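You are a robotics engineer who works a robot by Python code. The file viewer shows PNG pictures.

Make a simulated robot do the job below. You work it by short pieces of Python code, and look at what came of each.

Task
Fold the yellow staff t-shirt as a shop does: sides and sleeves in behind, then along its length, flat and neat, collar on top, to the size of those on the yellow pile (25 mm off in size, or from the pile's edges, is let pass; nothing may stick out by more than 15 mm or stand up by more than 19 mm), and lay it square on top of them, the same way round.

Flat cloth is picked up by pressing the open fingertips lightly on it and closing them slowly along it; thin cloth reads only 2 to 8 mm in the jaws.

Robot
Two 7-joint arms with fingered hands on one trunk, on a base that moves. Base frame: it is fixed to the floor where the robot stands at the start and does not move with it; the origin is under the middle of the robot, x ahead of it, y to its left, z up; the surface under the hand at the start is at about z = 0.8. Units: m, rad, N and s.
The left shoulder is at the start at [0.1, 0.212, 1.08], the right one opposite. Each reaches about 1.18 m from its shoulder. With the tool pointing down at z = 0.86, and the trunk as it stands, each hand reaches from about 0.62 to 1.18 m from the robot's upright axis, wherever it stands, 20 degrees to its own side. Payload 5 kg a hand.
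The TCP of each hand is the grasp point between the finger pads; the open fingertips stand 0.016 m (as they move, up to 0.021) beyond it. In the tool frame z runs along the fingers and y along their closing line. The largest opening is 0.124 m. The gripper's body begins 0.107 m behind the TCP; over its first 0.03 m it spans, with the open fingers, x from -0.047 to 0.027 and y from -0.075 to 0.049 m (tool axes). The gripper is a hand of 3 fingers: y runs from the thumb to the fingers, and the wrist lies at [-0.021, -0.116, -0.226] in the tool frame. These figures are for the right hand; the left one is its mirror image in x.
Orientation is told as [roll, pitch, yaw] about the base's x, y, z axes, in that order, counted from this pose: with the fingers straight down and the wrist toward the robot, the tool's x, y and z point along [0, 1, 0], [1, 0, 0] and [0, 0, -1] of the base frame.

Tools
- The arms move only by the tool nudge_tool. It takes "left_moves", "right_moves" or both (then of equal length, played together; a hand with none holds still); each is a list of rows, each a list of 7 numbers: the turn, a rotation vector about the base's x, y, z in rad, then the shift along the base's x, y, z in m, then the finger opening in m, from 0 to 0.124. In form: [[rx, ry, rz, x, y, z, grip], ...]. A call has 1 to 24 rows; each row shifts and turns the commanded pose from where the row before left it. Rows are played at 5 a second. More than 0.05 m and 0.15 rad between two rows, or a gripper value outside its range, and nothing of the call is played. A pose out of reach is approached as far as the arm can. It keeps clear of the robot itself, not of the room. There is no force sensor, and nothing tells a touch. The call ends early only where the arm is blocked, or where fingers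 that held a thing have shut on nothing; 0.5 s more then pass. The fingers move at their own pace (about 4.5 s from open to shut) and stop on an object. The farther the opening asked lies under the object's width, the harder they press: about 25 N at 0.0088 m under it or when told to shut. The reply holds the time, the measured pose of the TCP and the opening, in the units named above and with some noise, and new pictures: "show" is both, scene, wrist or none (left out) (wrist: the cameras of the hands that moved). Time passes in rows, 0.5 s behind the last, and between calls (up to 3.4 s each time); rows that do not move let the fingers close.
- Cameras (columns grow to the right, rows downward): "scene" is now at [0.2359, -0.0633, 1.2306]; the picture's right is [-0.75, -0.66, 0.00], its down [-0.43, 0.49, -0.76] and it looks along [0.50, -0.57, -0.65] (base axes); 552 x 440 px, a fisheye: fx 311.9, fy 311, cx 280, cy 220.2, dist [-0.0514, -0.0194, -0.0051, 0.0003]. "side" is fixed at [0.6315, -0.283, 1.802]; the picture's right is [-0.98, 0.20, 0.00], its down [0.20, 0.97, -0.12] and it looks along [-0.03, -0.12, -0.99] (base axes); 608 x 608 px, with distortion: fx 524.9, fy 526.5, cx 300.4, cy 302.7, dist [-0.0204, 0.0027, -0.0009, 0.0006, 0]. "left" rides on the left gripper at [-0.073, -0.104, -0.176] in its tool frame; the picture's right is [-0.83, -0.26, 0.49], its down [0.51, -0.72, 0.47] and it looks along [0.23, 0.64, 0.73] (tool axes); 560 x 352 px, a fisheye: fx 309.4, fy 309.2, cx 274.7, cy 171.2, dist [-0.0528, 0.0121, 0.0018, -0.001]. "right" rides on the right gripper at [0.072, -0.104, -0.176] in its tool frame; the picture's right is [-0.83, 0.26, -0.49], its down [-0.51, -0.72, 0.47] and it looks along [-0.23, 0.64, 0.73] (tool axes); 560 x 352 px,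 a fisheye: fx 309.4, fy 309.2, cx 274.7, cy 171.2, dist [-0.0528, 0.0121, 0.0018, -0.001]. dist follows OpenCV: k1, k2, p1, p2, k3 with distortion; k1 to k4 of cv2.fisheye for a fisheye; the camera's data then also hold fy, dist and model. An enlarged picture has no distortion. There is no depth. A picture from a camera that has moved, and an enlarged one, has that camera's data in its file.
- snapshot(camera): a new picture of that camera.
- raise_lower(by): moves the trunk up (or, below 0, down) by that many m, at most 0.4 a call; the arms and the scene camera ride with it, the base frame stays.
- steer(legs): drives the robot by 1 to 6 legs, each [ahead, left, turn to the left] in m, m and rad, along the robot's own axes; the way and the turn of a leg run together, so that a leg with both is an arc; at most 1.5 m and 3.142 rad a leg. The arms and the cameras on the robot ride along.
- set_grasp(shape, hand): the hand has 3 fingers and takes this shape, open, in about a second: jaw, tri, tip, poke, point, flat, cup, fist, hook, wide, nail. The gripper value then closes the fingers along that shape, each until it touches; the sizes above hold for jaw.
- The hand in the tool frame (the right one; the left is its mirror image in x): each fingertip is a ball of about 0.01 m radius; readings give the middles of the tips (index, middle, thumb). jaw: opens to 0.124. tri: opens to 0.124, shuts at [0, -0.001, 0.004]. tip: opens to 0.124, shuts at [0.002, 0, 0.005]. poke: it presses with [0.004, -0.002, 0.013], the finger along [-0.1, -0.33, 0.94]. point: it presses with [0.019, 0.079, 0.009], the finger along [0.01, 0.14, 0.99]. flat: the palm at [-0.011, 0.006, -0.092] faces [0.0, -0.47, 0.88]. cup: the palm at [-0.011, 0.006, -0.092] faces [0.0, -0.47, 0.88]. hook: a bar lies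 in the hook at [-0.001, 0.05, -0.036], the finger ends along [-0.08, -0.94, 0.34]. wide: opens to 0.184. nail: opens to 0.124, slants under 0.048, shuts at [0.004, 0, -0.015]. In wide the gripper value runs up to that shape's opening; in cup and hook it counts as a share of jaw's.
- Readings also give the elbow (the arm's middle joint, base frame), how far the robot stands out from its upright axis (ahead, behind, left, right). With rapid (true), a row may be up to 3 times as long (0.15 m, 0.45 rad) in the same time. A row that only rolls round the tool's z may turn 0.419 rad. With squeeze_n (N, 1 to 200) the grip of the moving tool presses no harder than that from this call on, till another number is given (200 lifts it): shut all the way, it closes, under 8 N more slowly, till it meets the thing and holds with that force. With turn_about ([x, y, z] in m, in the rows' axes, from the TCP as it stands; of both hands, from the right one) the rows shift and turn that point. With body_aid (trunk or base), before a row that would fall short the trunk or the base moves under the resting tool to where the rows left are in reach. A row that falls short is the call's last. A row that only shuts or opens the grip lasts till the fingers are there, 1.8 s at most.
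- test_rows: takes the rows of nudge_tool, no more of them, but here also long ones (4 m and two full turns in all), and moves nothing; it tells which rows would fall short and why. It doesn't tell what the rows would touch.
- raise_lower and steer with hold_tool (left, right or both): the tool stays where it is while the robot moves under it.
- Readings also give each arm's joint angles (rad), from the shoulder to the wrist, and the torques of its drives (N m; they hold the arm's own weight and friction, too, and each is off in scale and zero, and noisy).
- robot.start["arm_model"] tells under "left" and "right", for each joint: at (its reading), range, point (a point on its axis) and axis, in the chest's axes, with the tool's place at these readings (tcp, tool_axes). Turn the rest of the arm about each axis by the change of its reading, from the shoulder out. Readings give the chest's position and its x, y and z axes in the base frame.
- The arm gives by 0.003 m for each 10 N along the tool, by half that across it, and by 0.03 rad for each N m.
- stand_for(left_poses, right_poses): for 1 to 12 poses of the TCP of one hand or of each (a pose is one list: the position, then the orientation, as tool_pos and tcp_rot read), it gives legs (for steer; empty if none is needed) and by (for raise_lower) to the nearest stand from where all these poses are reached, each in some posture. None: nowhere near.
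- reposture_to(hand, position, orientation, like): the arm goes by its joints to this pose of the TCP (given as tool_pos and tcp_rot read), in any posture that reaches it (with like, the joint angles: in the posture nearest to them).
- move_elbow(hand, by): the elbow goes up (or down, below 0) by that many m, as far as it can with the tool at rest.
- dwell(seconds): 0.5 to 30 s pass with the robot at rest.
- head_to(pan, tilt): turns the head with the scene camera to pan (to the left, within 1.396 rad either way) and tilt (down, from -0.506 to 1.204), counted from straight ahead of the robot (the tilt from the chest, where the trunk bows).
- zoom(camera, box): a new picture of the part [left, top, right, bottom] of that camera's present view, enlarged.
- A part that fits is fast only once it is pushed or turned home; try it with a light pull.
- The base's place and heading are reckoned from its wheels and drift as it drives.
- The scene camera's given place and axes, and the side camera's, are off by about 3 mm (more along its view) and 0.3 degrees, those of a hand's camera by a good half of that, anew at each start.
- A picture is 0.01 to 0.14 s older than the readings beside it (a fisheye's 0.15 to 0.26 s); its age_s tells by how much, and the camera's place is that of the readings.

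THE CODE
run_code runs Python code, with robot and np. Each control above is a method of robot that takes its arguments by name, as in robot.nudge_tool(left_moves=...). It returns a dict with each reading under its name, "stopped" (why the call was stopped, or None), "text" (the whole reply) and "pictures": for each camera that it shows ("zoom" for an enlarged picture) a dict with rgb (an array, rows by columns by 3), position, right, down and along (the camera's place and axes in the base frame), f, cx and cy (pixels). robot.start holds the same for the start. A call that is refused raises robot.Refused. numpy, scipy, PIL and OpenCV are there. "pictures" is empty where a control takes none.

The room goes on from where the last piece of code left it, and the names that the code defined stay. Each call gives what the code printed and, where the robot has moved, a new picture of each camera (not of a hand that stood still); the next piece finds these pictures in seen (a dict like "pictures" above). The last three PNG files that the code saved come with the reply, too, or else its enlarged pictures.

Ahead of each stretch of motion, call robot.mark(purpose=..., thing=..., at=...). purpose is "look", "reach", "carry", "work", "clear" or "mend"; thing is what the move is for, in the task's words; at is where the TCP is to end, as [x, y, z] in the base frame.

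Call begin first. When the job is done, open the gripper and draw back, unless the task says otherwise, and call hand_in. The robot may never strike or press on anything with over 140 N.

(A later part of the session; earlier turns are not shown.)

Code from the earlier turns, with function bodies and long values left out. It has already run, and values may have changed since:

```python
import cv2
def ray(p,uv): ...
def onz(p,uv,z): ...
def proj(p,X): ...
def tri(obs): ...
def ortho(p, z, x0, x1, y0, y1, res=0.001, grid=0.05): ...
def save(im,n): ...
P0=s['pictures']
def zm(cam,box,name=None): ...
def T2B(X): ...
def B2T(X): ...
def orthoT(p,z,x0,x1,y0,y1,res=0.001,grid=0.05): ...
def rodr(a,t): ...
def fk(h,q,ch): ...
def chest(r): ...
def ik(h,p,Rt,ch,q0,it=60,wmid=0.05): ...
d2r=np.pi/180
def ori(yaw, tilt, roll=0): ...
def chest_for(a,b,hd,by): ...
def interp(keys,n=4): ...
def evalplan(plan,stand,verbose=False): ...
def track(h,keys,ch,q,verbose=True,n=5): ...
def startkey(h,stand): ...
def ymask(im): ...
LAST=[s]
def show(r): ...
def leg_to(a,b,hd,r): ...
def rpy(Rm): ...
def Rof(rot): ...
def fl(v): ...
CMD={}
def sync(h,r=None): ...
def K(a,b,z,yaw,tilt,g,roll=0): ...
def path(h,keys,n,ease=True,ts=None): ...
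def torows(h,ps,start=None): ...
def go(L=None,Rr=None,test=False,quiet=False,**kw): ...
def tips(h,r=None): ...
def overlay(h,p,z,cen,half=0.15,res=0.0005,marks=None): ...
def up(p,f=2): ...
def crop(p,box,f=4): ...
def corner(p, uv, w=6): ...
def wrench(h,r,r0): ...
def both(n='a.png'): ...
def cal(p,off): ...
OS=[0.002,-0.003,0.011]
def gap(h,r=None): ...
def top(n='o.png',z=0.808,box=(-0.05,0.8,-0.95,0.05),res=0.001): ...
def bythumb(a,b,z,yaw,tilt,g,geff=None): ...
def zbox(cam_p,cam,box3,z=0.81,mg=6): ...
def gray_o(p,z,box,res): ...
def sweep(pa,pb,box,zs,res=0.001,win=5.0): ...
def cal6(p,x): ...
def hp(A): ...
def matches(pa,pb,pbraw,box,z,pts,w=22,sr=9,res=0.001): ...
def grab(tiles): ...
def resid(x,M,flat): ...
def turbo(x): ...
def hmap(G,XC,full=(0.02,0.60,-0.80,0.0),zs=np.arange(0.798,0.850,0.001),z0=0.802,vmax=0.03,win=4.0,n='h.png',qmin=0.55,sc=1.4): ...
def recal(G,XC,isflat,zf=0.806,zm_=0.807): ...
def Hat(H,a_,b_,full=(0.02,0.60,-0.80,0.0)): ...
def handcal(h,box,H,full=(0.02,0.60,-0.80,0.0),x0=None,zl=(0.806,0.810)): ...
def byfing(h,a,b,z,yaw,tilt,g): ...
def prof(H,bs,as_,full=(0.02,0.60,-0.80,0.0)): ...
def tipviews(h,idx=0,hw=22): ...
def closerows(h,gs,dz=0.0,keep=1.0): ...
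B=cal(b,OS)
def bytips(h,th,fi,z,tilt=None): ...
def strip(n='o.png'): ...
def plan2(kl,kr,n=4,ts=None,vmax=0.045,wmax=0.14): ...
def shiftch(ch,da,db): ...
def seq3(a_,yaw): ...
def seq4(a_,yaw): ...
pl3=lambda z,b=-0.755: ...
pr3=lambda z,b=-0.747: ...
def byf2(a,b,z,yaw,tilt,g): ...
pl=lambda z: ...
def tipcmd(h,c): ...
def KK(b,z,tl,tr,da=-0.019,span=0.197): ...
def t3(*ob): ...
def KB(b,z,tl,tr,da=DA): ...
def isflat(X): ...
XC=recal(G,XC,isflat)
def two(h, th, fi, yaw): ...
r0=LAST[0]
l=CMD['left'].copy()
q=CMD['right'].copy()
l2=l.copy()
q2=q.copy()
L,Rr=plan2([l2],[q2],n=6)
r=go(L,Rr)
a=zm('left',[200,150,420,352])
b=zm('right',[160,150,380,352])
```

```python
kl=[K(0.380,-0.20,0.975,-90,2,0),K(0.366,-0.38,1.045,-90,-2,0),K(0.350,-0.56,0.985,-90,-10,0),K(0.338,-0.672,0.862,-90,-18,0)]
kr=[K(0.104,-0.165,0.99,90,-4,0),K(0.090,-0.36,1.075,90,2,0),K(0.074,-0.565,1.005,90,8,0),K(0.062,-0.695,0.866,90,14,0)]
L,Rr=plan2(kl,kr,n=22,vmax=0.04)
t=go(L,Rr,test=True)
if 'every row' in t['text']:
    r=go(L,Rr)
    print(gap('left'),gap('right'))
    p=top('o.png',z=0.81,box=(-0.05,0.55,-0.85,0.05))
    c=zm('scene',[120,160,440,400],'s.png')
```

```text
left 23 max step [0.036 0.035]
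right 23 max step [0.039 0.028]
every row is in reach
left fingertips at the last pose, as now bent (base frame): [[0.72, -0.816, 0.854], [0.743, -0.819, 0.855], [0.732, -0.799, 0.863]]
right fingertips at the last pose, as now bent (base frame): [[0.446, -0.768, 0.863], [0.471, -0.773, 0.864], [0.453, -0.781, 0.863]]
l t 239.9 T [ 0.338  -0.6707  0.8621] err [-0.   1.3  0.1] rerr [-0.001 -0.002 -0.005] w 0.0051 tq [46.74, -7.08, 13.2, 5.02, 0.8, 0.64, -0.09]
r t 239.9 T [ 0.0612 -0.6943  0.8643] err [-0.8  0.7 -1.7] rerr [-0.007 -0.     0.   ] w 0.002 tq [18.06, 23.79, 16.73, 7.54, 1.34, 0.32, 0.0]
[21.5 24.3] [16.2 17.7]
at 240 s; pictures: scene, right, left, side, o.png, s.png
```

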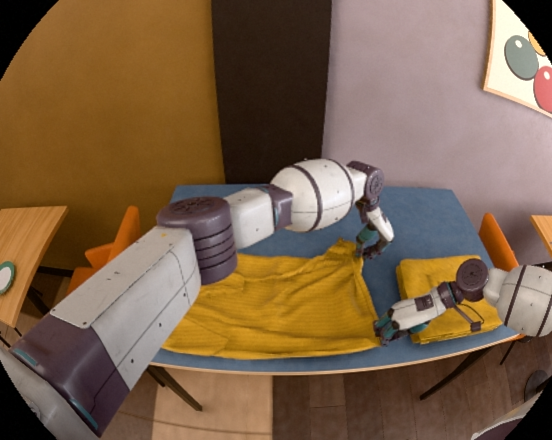

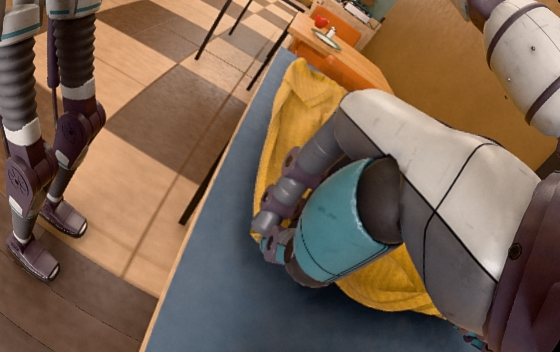

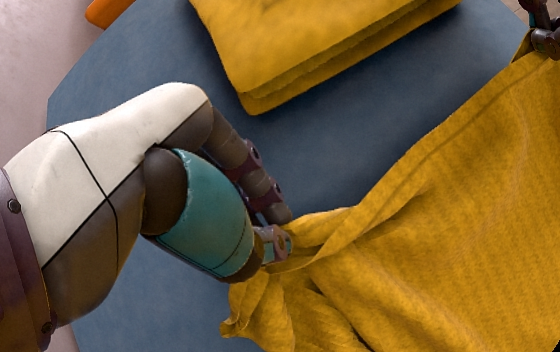

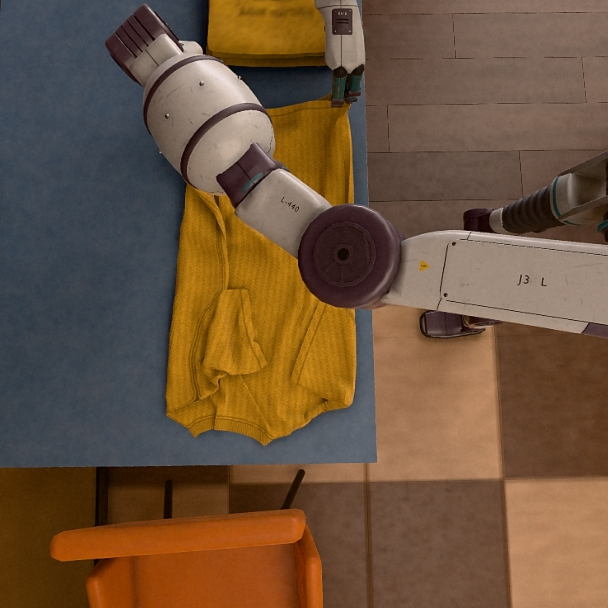

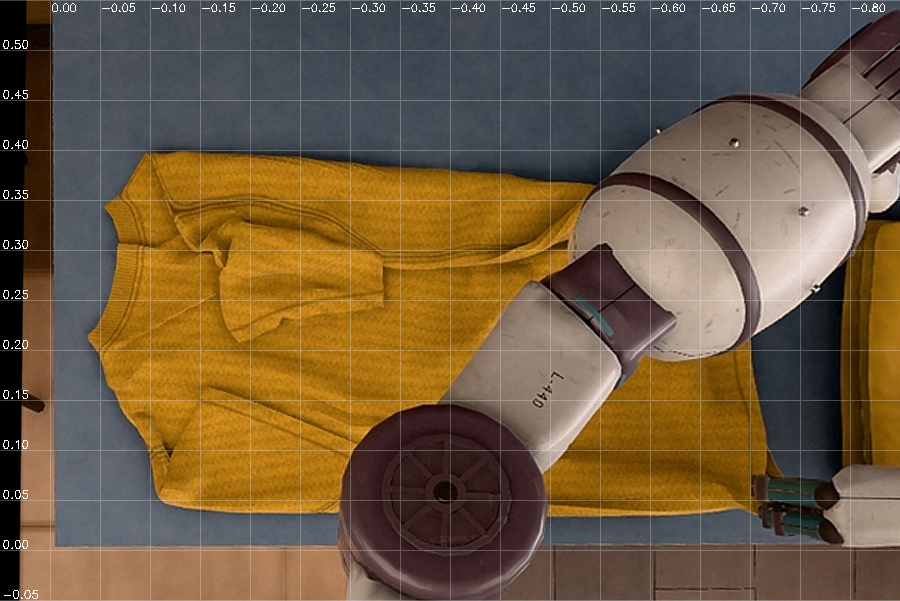

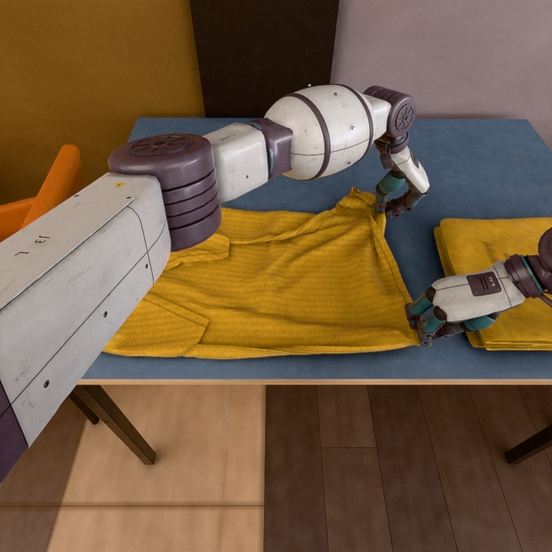

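```python
ps=zm('side',[160,270,370,460]);save(orthoT(cal(ps,OS),0.812,0.0,0.43,-0.38,-0.02,0.0005),'o.png')
b=zm('left',[205,185,375,352],'a.png');c=zm('scene',[285,215,395,325],'s.png')
```

```text
at 240 s; pictures: o.png, a.png, s.png
```

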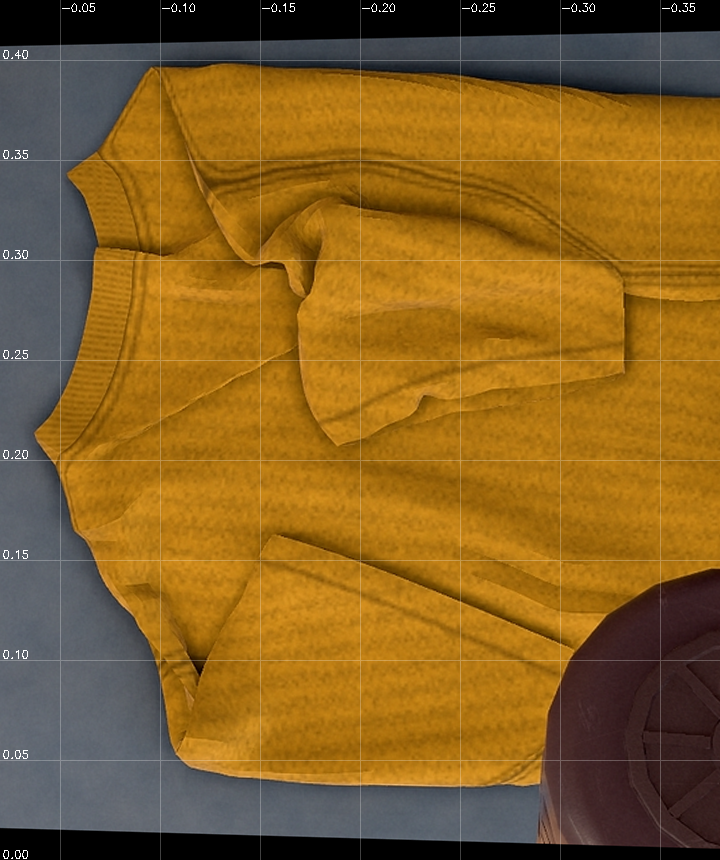

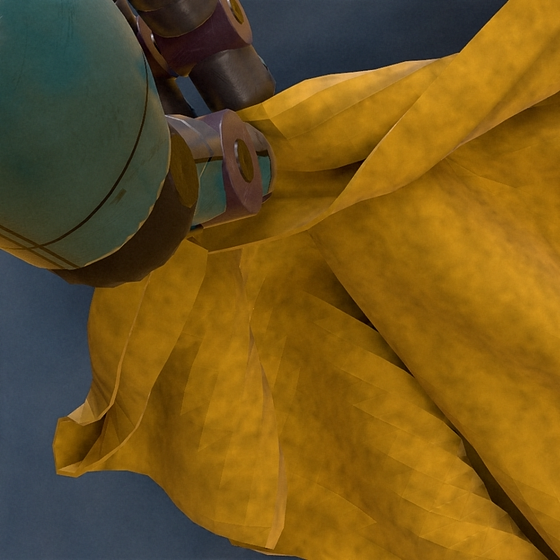

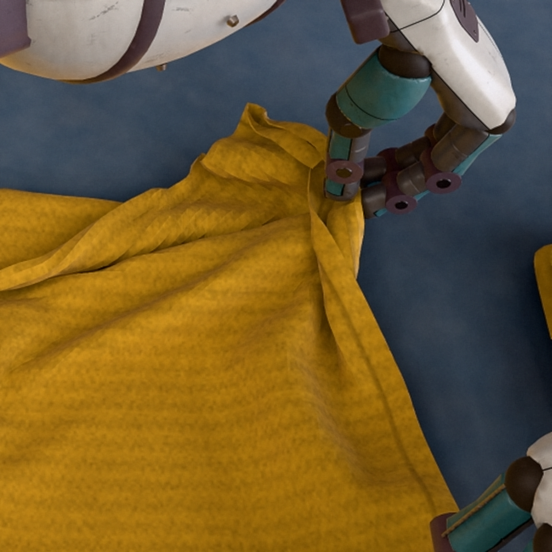

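```python
import glob
print(sorted(glob.glob('*.png')))
out=[]
for k,v in list(globals().items()):
    if isinstance(v,dict) and 'rgb' in v: out.append((k,v))
    elif isinstance(v,dict) and any(isinstance(x,dict) and 'rgb' in x for x in v.values()):
        for kk,x in v.items():
            if isinstance(x,dict) and 'rgb' in x: out.append((k+'.'+kk,x))
    elif isinstance(v,dict) and 'pictures' in v and isinstance(v['pictures'],dict):
        for kk,x in v['pictures'].items(): out.append((k+'.'+kk,x))
print([k for k,_ in out])
th=[]
for k,v in out:
    im=cv2.resize(v['rgb'],(200,200));cv2.putText(im,k,(2,14),0,0.5,(255,255,255),1);th.append(im)
while len(th)%8: th.append(np.zeros((200,200,3),np.uint8))
save(np.vstack([np.hstack(th[i:i+8]) for i in range(0,len(th),8)]),'a.png')
```

```text
['a.png', 'b.png', 'c.png', 'h.png', 'left0.png', 'o.png', 'o1.png', 'o2.png', 'o3.png', 'right0.png', 's.png', 'scene0.png', 'side0.png', 'z1.png', 'z2.png', 'za.png', 'zb.png', 'zc.png', 'zd.png', 'ze.png', 'zf.png', 'zp.png', 'zq.png']
['seen.scene', 'seen.right', 'seen.left', 'seen.side', 's.scene', 's.right', 's.left', 's.side', 'p', 'P0.scene', 'P0.right', 'P0.left', 'P0.side', 'z1', 'z2', 'za', 'zb', 'zc', 'S', 'a', 'b', 'zd', 'ze', 'zf', 'c', 'za2', 'P1.scene', 'P1.right', 'P1.left', 'P1.side', 'zp', 'zq', 'zl', 'sc', 'P2.scene', 'P2.right', 'P2.left', 'P2.side', 'zr', 'P3.scene', 'P3.right', 'P3.left', 'P3.side', 'd', 'ztip', 'e_', 'ps', 'pc', 'pa', 'pb', 'A', 'B', 'C', 'pr', 'p2', 'p3', 'zz', 'z2c', 'sC', 'sS', 'b0', 'pR', 'pL', 'pC', 'pS', 'pR2', 'pL2', 'pSc', 'c2', 'pn', 'pf', 'ps2', 'pl1', 'pl2', 'pS2', 'S2']
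at 240 s; pictures: a.png
```

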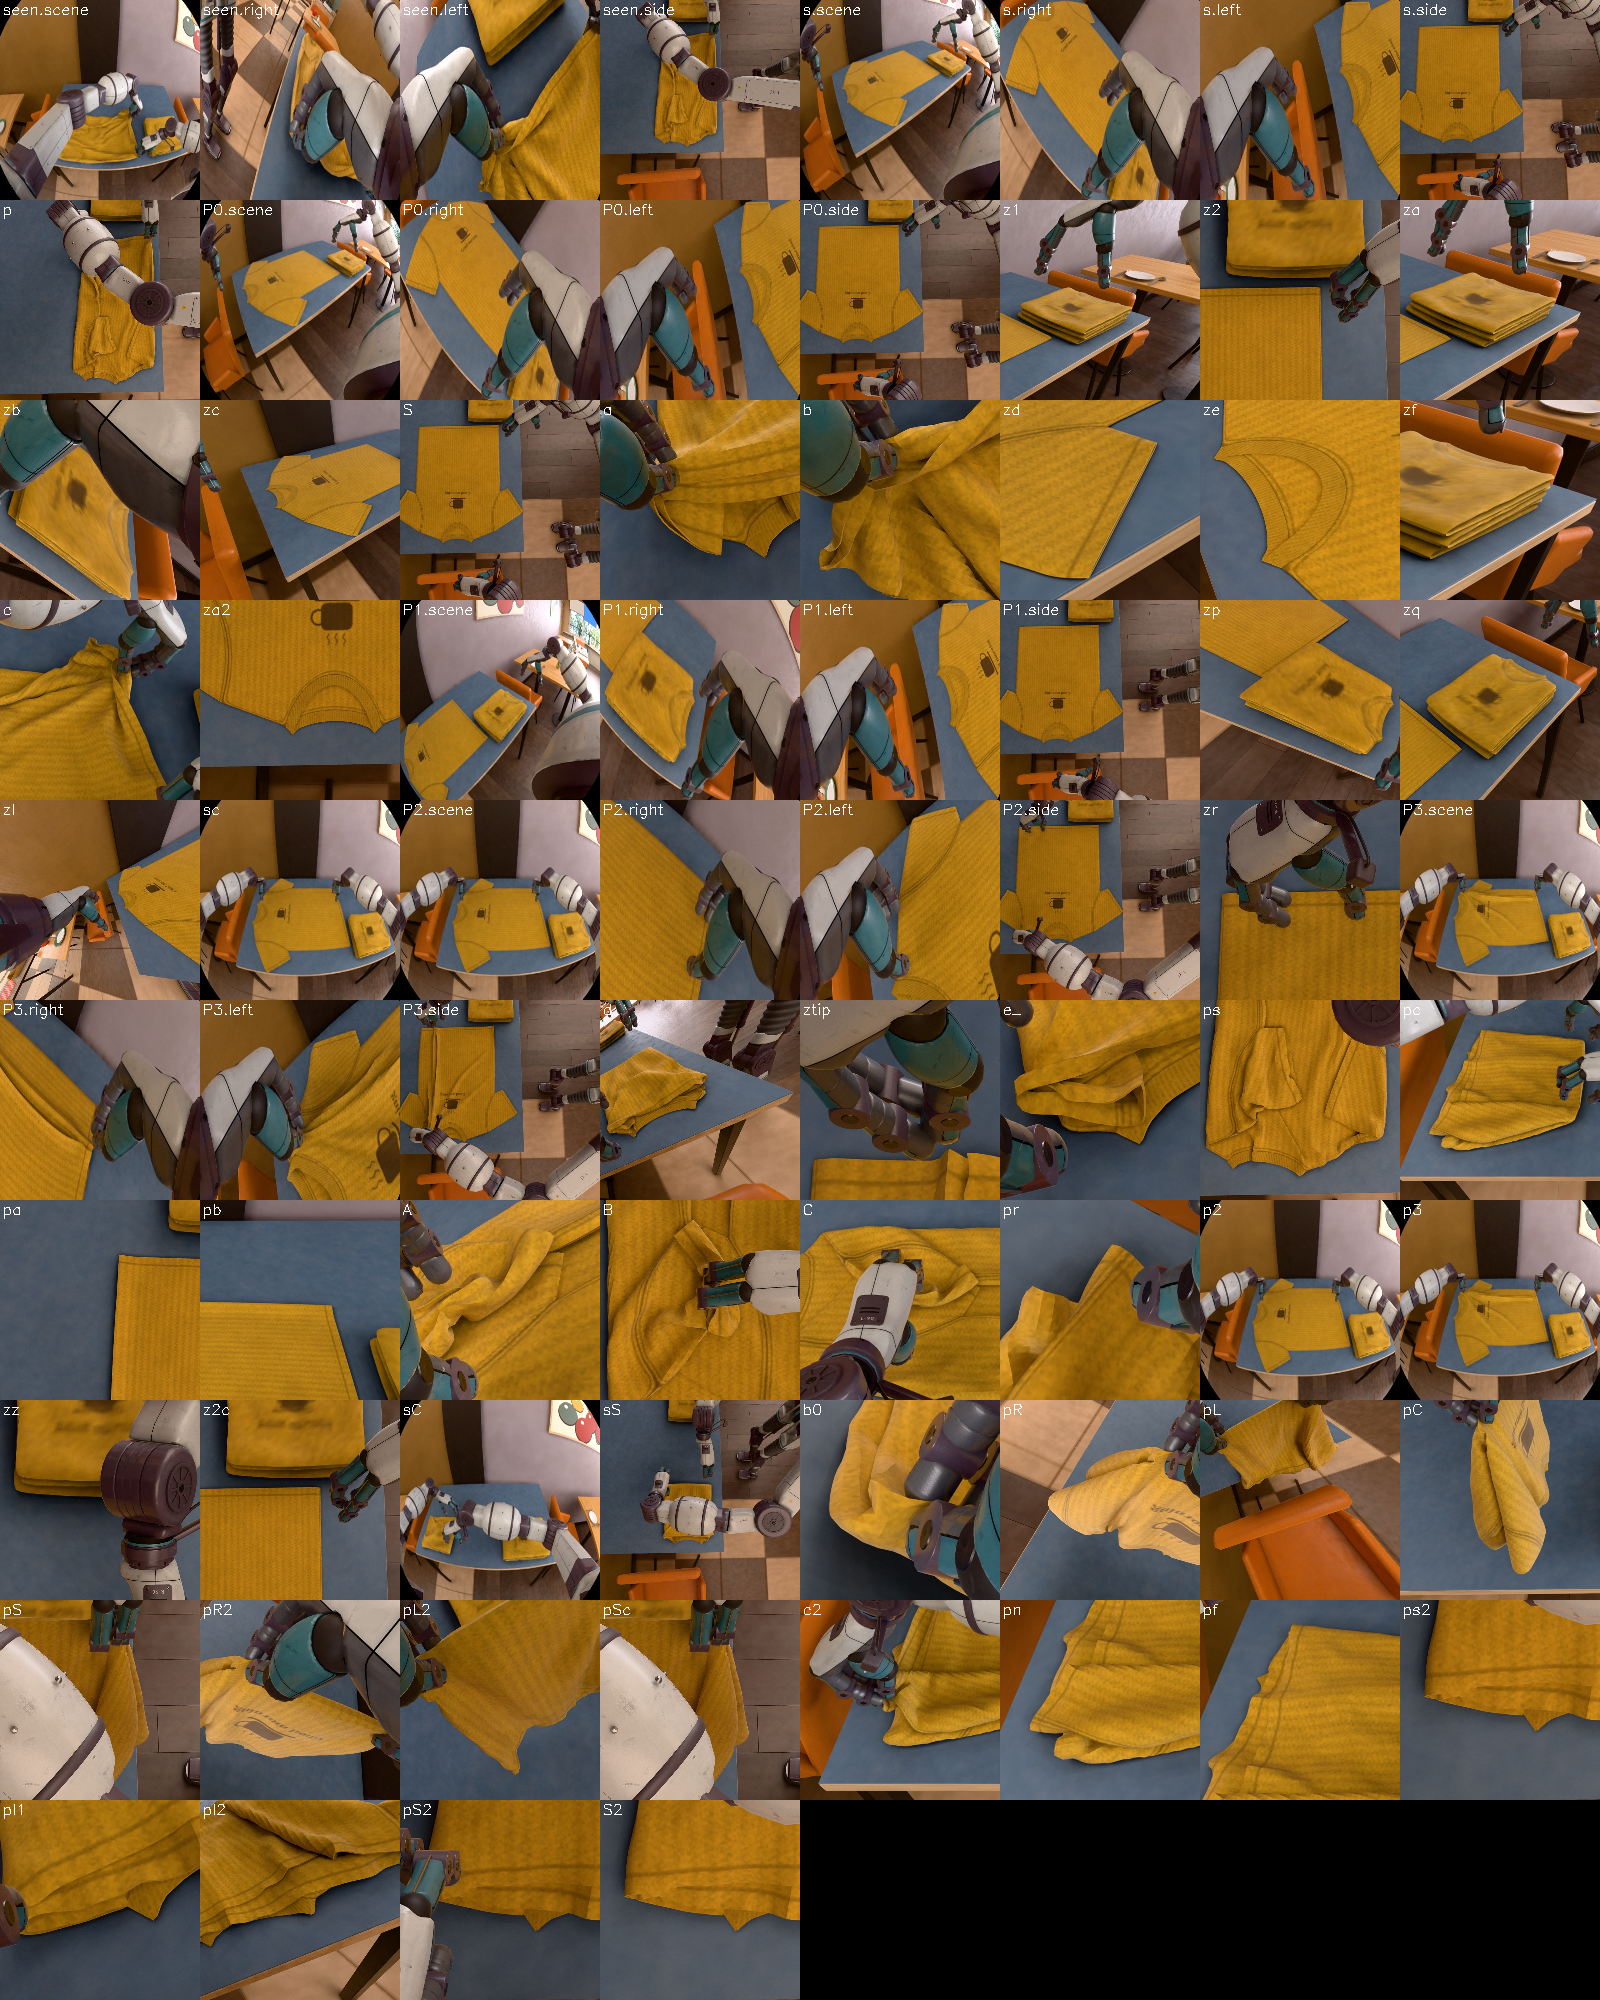

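```python
save(orthoT(cal(P0['side'],OS),0.806,-0.02,0.78,-0.80,0.02,0.0008),'o.png');save(B['rgb'],'b.png')
```

```text
at 240 s; pictures: o.png, b.png
```

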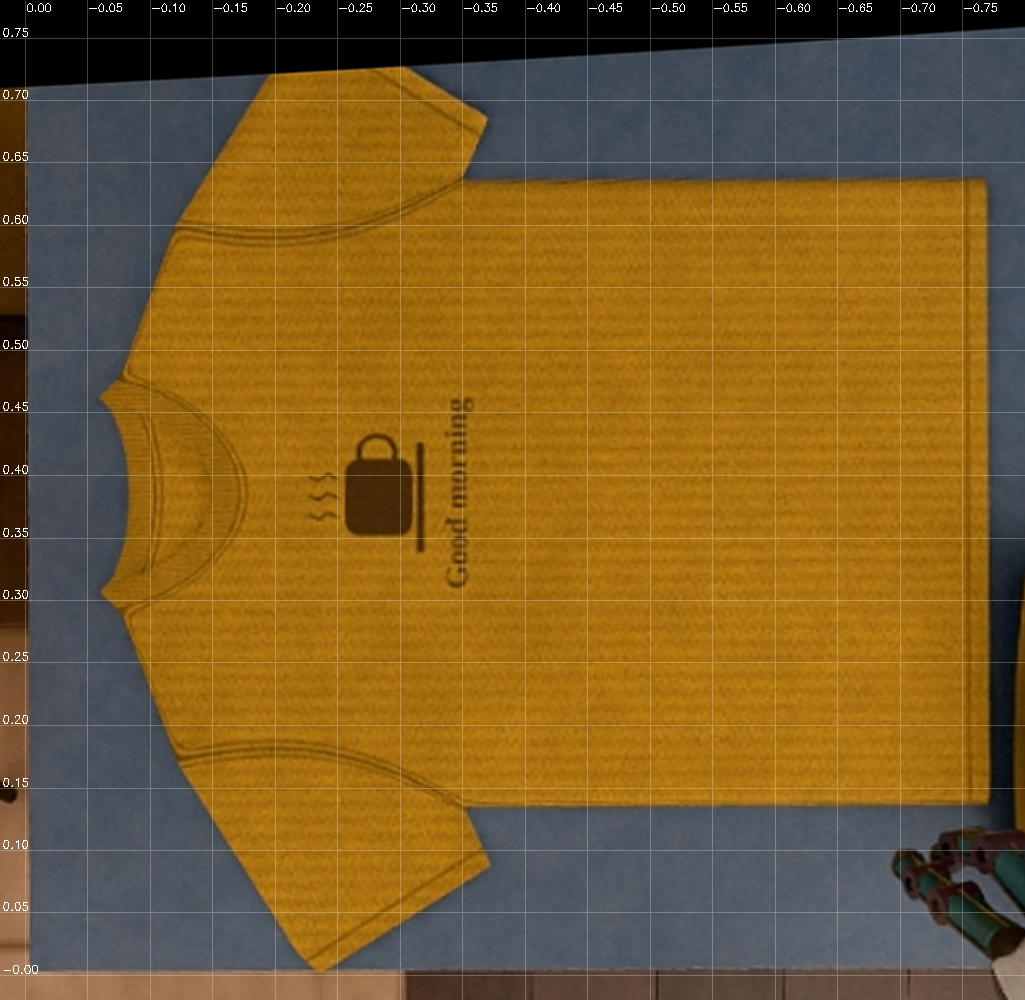

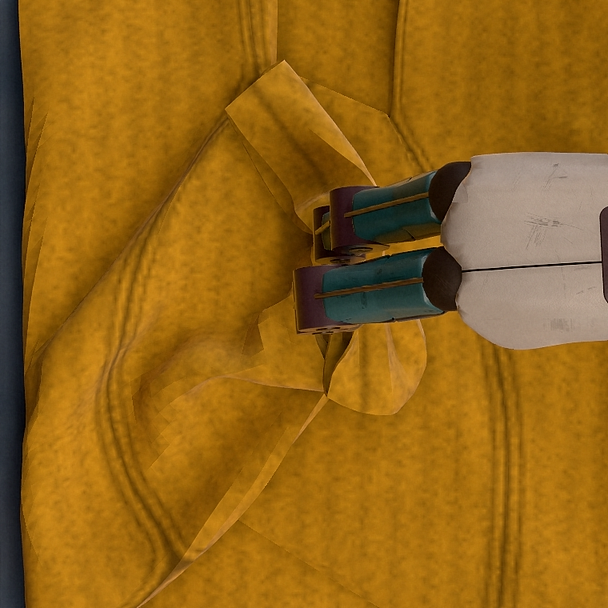

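```python
l=K(0.338,-0.700,0.828,-90,-18,0);q=K(0.058,-0.724,0.826,90,10,0)
L,Rr=plan2([l],[q],n=5)
th,fi=tipcmd('left',l);L=list(L);Rr=list(Rr)
for i,g_ in enumerate([0.006,0.012,0.018,0.024,0.030]):
    f=(i+1)/5;L.append(bythumb(th[0],th[1]-0.002*f,th[2]+0.008*f,-90,-18,g_));Rr.append(q)
e=L[-1]
for d,yw,tl,g_ in(((0.002,-0.004,0.012),-90,-17,0.035),((0.012,-0.004,0.035),-85,-14,0.04),((0.035,0.0,0.06),-78,-11,0.04),((0.06,0.006,0.075),-71,-8,0.04)):
    L.append(K(e[0]+d[0],e[1]+d[1],e[2]+d[2],yw,tl,g_));Rr.append(q)
r=go(L,Rr)
print(gap('right'))
b=zm('left',[160,130,420,352],'a.png');c=zm('scene',[270,205,420,355],'s.png')
```

```text
l t 243.9 T [ 0.3982 -0.7093  0.9066] err [0.2 1.  0.2] rerr [-0.002 -0.001  0.001] w 0.0374 tq [47.65, -6.24, 12.24, 4.13, 0.76, 0.79, -0.12]
r t 243.9 T [ 0.0569 -0.7231  0.8249] err [-1.1  0.9 -1.1] rerr [0.003 0.    0.002] w 0.002 tq [17.25, 24.68, 16.4, 6.68, 1.34, 0.16, -0.08]
[16.2 17.7]
at 244 s; pictures: scene, right, left, side, a.png, s.png
```

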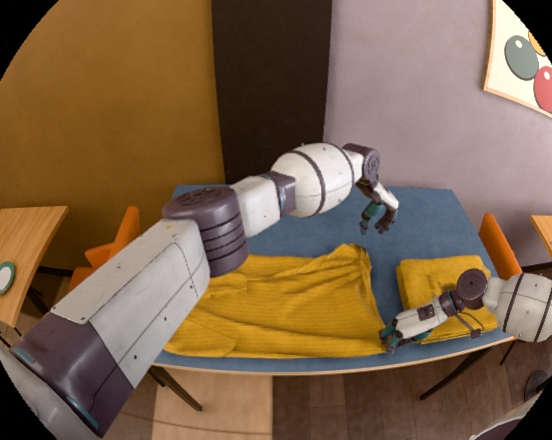

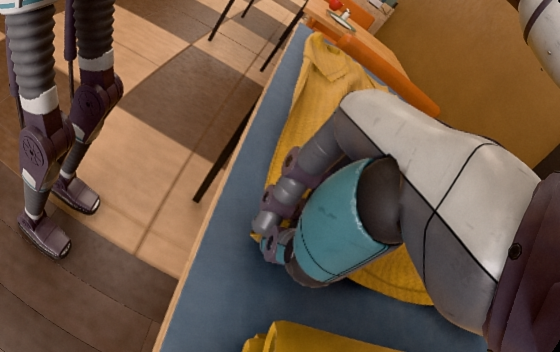

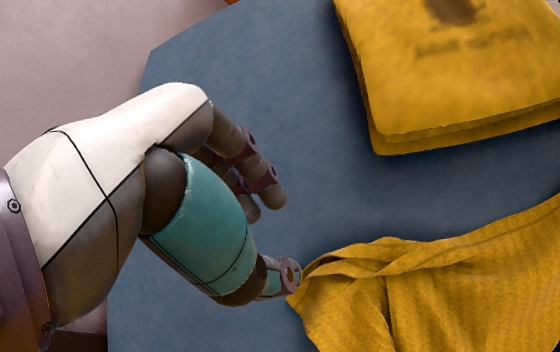

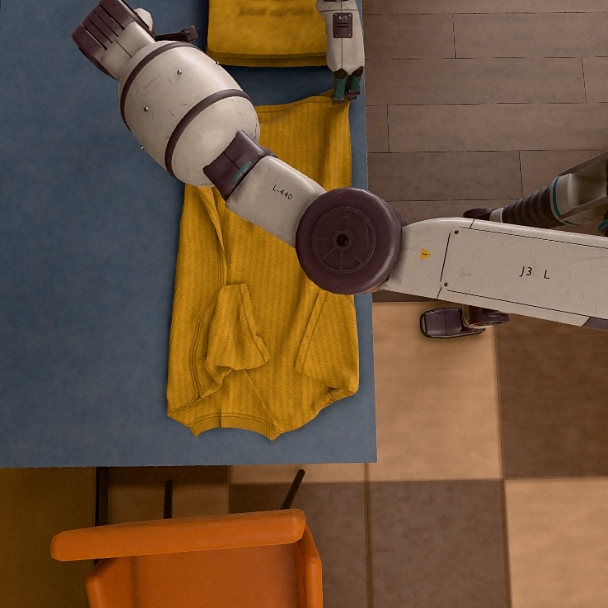

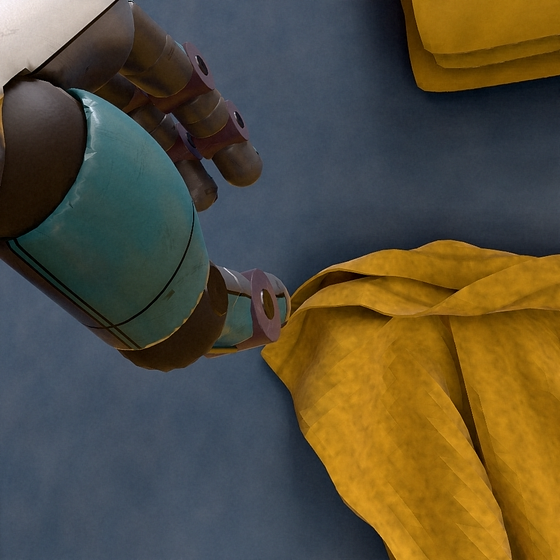

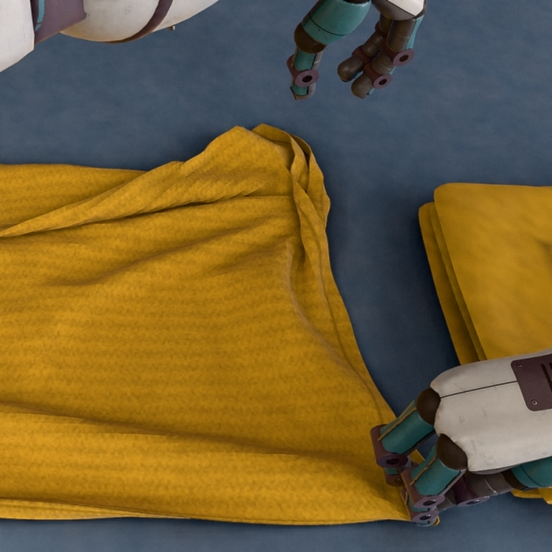

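```python
pc=zm('scene',[315,228,375,288],'s.png');pl=zm('left',[270,225,390,345],'a.png')
save(orthoT(cal6(zm('scene',[270,215,390,335]),XC),0.815,0.2,0.5,-0.8,-0.42,0.0005),'o.png')
```

```text
at 244 s; pictures: s.png, a.png, o.png
```

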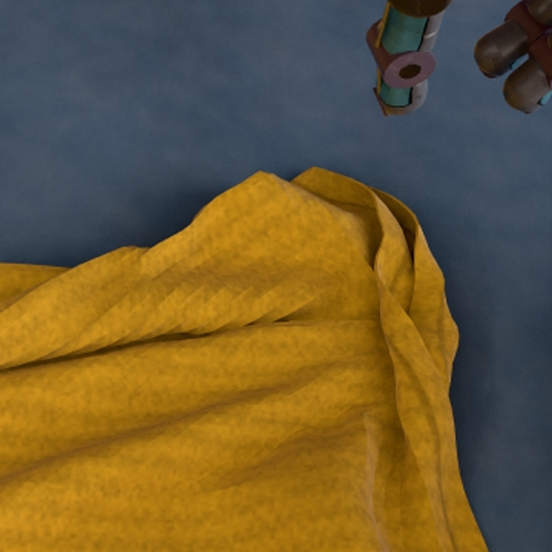

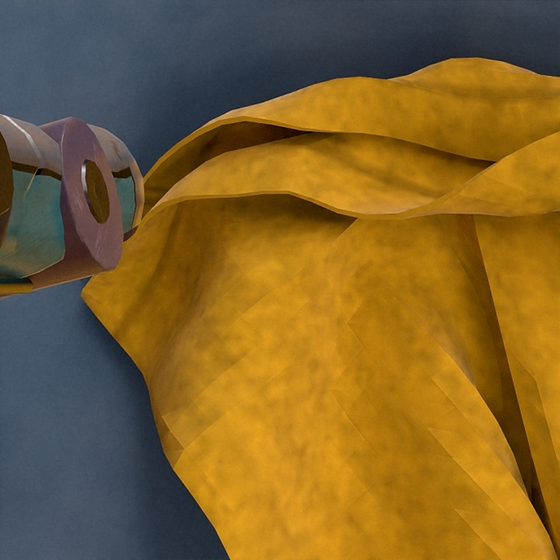

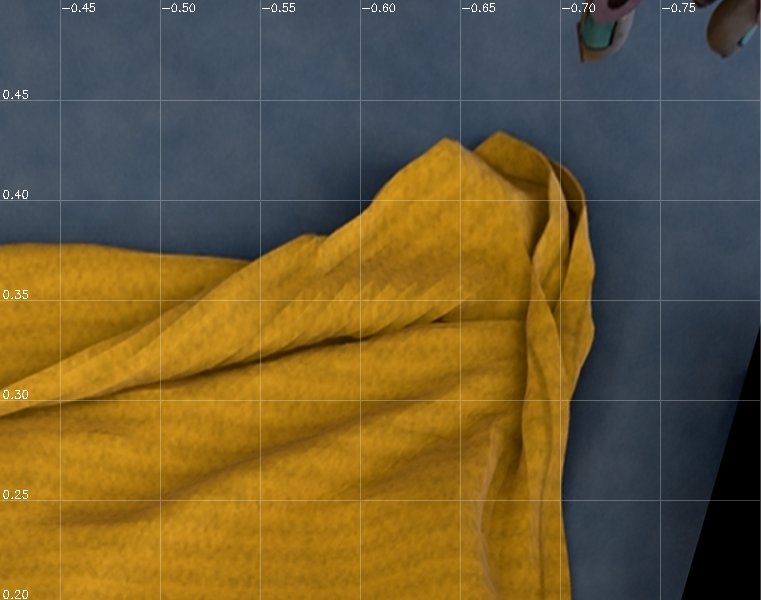

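```python
X,e=tri([(pl,(82,292)),(cal6(pc,XC),(262,172))]);print(B2T(X),e)
X,e=tri([(pl,(478,58)),(cal6(pc,XC),(457,335))]);print(B2T(X),e)
PL=two('left',(0.392,-0.660,0.8165),(0.448,-0.660,0.809),0);print(PL)
h1=PL.copy();h1[2]+=0.045
L,_=plan2([K(0.412,-0.685,0.905,-35,-7,0.04),h1],None,n=6)
t=go(L,None,test=True)
```

```text
[ 0.4521 -0.6594  0.785 ] [array([-14.8,  30. ]), array([16.1,  8.9])]
[ 0.3255 -0.7117  0.8226] [array([ 0.3, -5.1]), array([-2.6, -0.2])]
[ 0.4201 -0.66    0.8168  0.     -5.6     0.      0.037 ]
left 13 max step [0.011 0.131]
every row is in reach
left fingertips at the last pose, as now bent (base frame): [[0.839, -0.825, 0.854], [0.845, -0.801, 0.854], [0.783, -0.805, 0.861]]
at 244 s; pictures: scene, side
```

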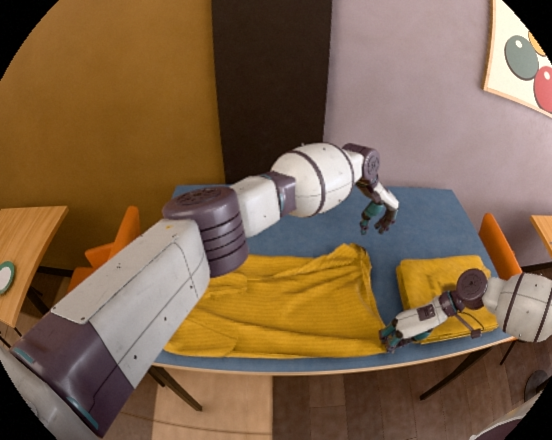

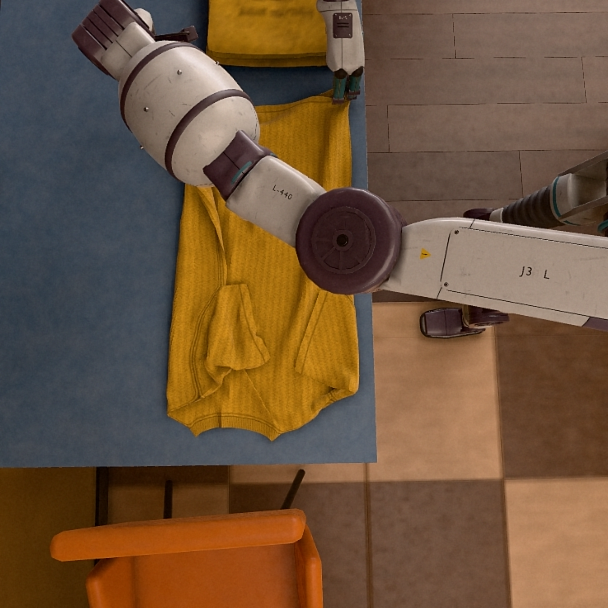

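```python
print(B2T(onz(pl,(82,292),0.806)),B2T(onz(cal6(pc,XC),(315,167),0.806)),B2T(onz(cal6(pc,XC),(262,172),0.825)))
robot.mark(purpose='mend',thing='yellow staff t-shirt: far hem corner, to fold that side in again',at=list(T2B(PL[:3])))
r=go(L,None)
pl=zm('left',[215,190,375,350],'a.png')
save(overlay('left',robot.snapshot(camera='left')['pictures']['left'],0.812,CMD['left'][:2],half=0.1,res=0.0004),'b.png')
```

```text
[[ 0.4373 -0.6664  0.806 ]] [[ 0.4421 -0.6727  0.806 ]] [[ 0.4209 -0.6406  0.825 ]]
l t 247.0 T [ 0.4207 -0.6588  0.8619] err [0.6 1.2 0.1] rerr [-0.003  0.003 -0.001] w 0.0367 tq [46.61, -5.65, 13.74, 2.86, -0.74, 0.7, -0.12]
at 247 s; pictures: scene, left, side, a.png, b.png
```

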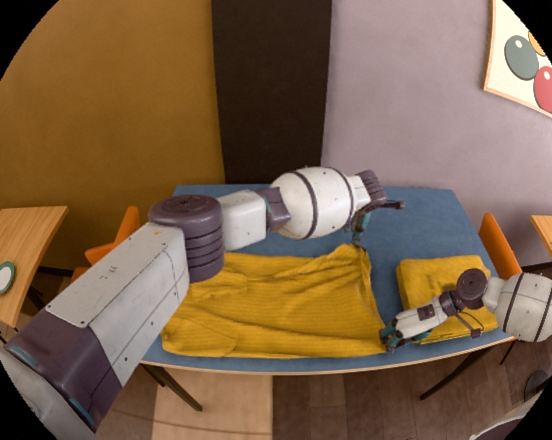

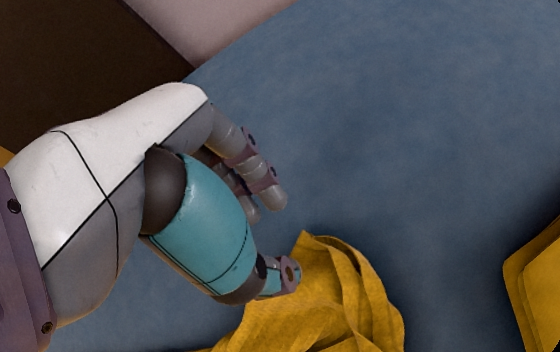

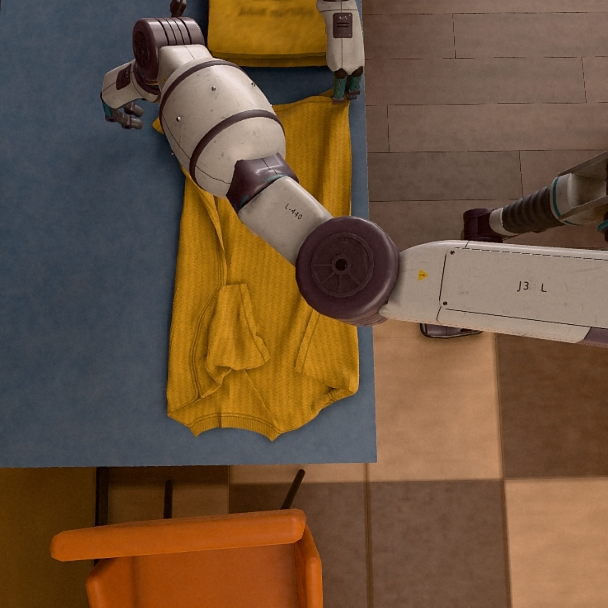

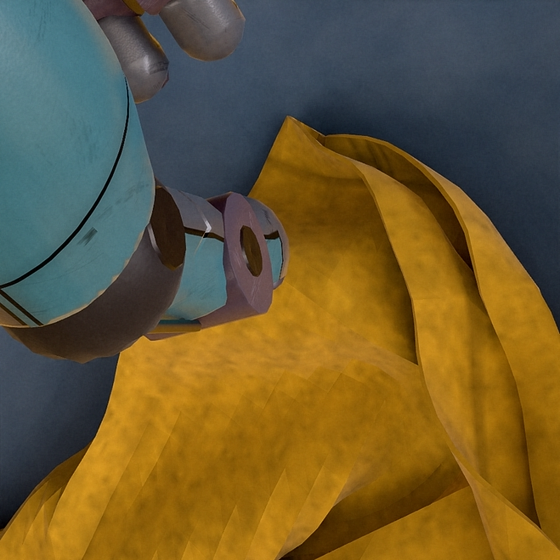

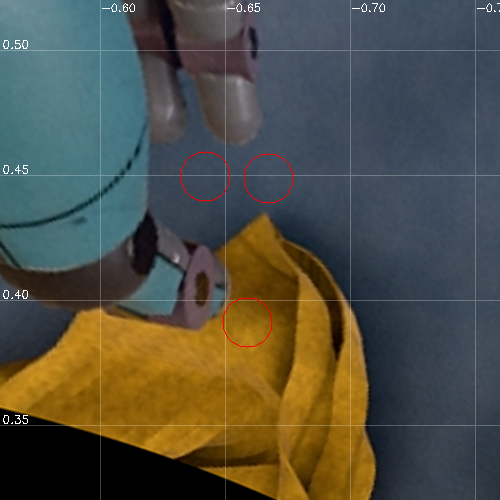

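```python
def two2(h,th,yaw,D,zf):
    u=np.array([np.cos(yaw*d2r),np.sin(yaw*d2r)]);return two(h,th,(th[0]+D*u[0],th[1]+D*u[1],zf),yaw)
r0=LAST[0]
PL=two2('left',(0.391,-0.660,0.8125),10,0.056,0.809)
m1=PL.copy();m1[2]+=0.02
L,_=plan2([m1,PL],None,n=5)
r=go(L,None)
print(tips('left'),wrench('left',r,r0))
pl=zm('left',[215,160,375,320],'a.png')
```

```text
l t 248.5 T [ 0.4191 -0.6543  0.8173] err [0.7 0.8 2.5] rerr [ 0.    -0.001 -0.002] w 0.0367 tq [40.41, -6.51, 10.48, 2.26, -0.13, 0.13, -0.18]
[[ 0.4487 -0.6579  0.8118]
 [ 0.445  -0.6331  0.8116]
 [ 0.3901 -0.6598  0.814 ]] [ 2.0053 -0.078   6.379 ]
at 249 s; pictures: scene, left, side, a.png
```

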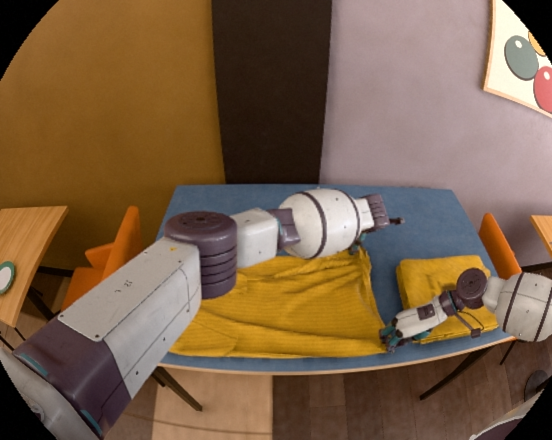

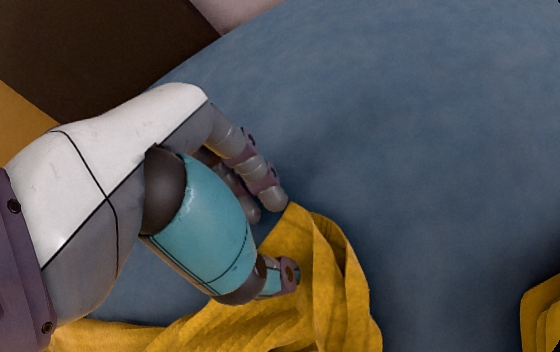

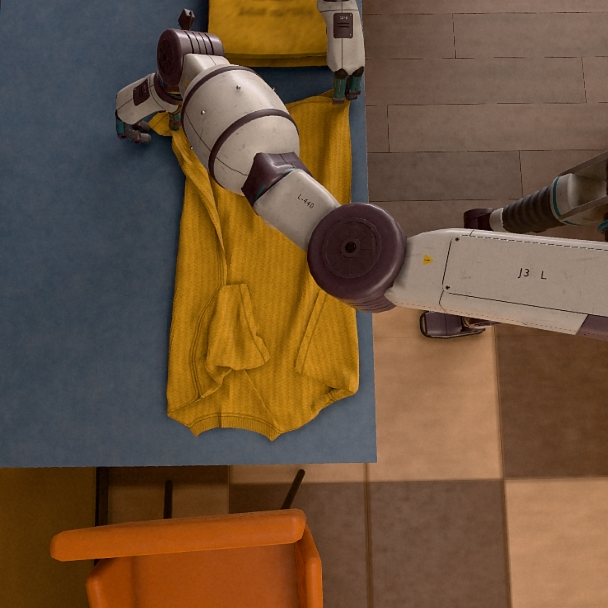

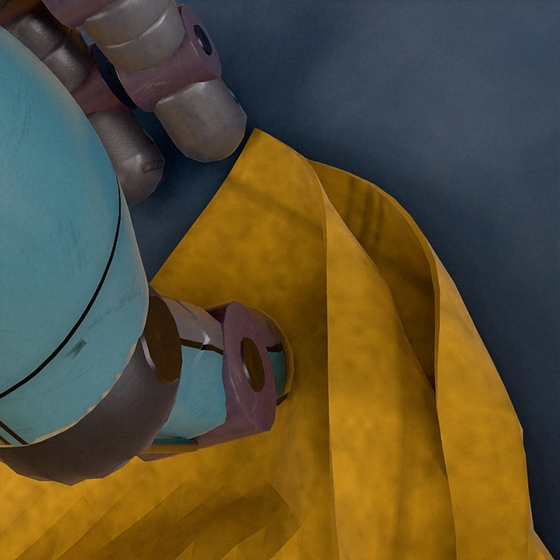

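```python
L=[two2('left',(0.391,-0.660,0.8125),10,D,0.809) for D in(0.051,0.046,0.041,0.036,0.031,0.027)]
e=L[-1].copy();e[6]=0;L+=[e,e]
r=go(L,None)
print(tips('left'),wrench('left',r,r0),gap('left'))
pl=zm('left',[215,170,355,310],'a.png')
```

```text
l t 250.8 T [ 0.4044 -0.6577  0.8155] err [ 0.1 -0.   0.7] rerr [ 0.004 -0.003 -0.001] w 0.0059 tq [42.73, -6.89, 12.43, 2.14, -0.58, 0.19, -0.16]
[[ 0.4125 -0.6643  0.8122]
 [ 0.412  -0.6411  0.8124]
 [ 0.4025 -0.6586  0.8166]] [ 1.4689 -0.1253  3.3289] [12.3 20.4]
at 251 s; pictures: scene, left, side, a.png
```

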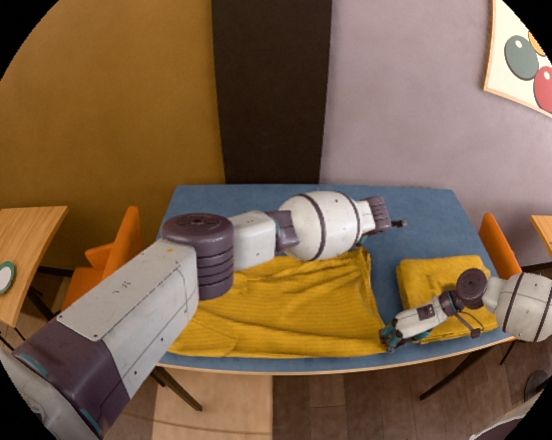

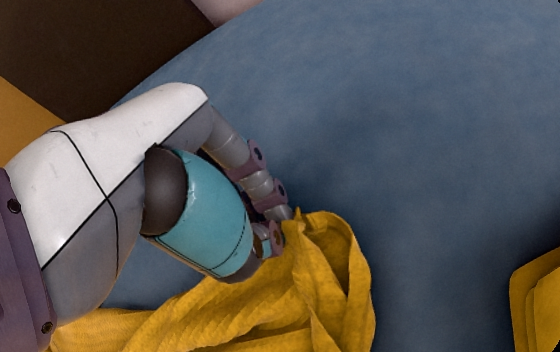

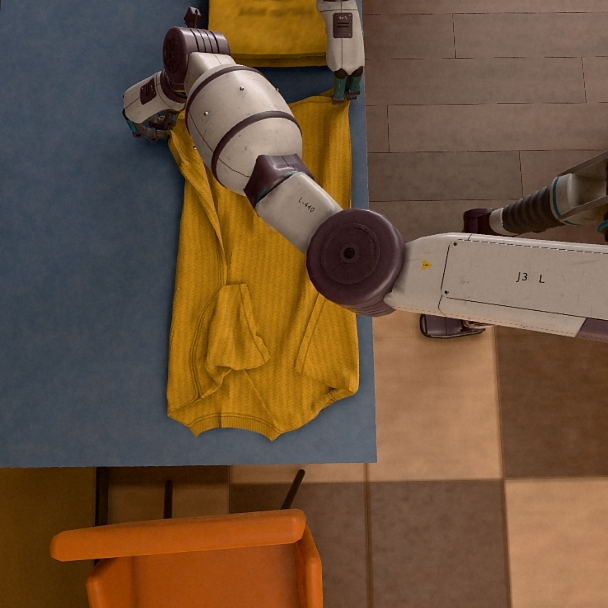

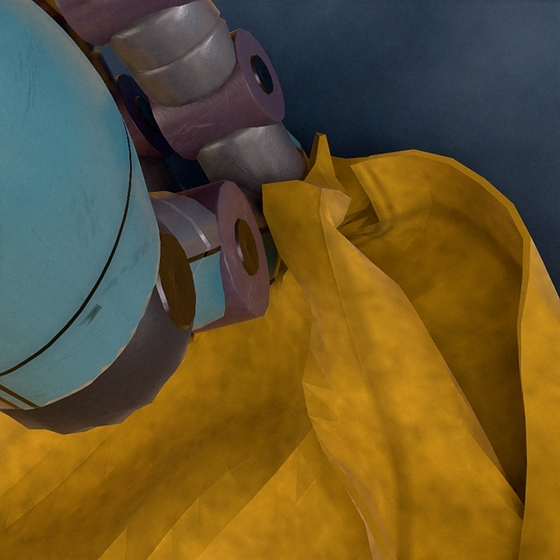

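```python
c=CMD['left'].copy()
L,_=plan2([K(c[0]+0.006,c[1]-0.004,0.84,8,-5,0),K(0.44,-0.685,0.865,5,-8,0)],None,n=6)
r=go(L,None)
print(tips('left'),gap('left'),gap('right'))
pl=zm('left',[195,160,395,352],'a.png');c=zm('scene',[270,205,420,355],'s.png')
```

```text
l t 252.7 T [ 0.4406 -0.6839  0.8652] err [0.6 1.1 0.2] rerr [0.002 0.002 0.   ] w 0.0039 tq [46.71, -7.2, 10.45, 3.04, -0.69, 0.7, -0.08]
[[ 0.4495 -0.6936  0.8595]
 [ 0.4483 -0.6669  0.8611]
 [ 0.4385 -0.6841  0.8653]] [15.7 20.2] [16.2 17.7]
at 253 s; pictures: scene, left, side, a.png, s.png
```

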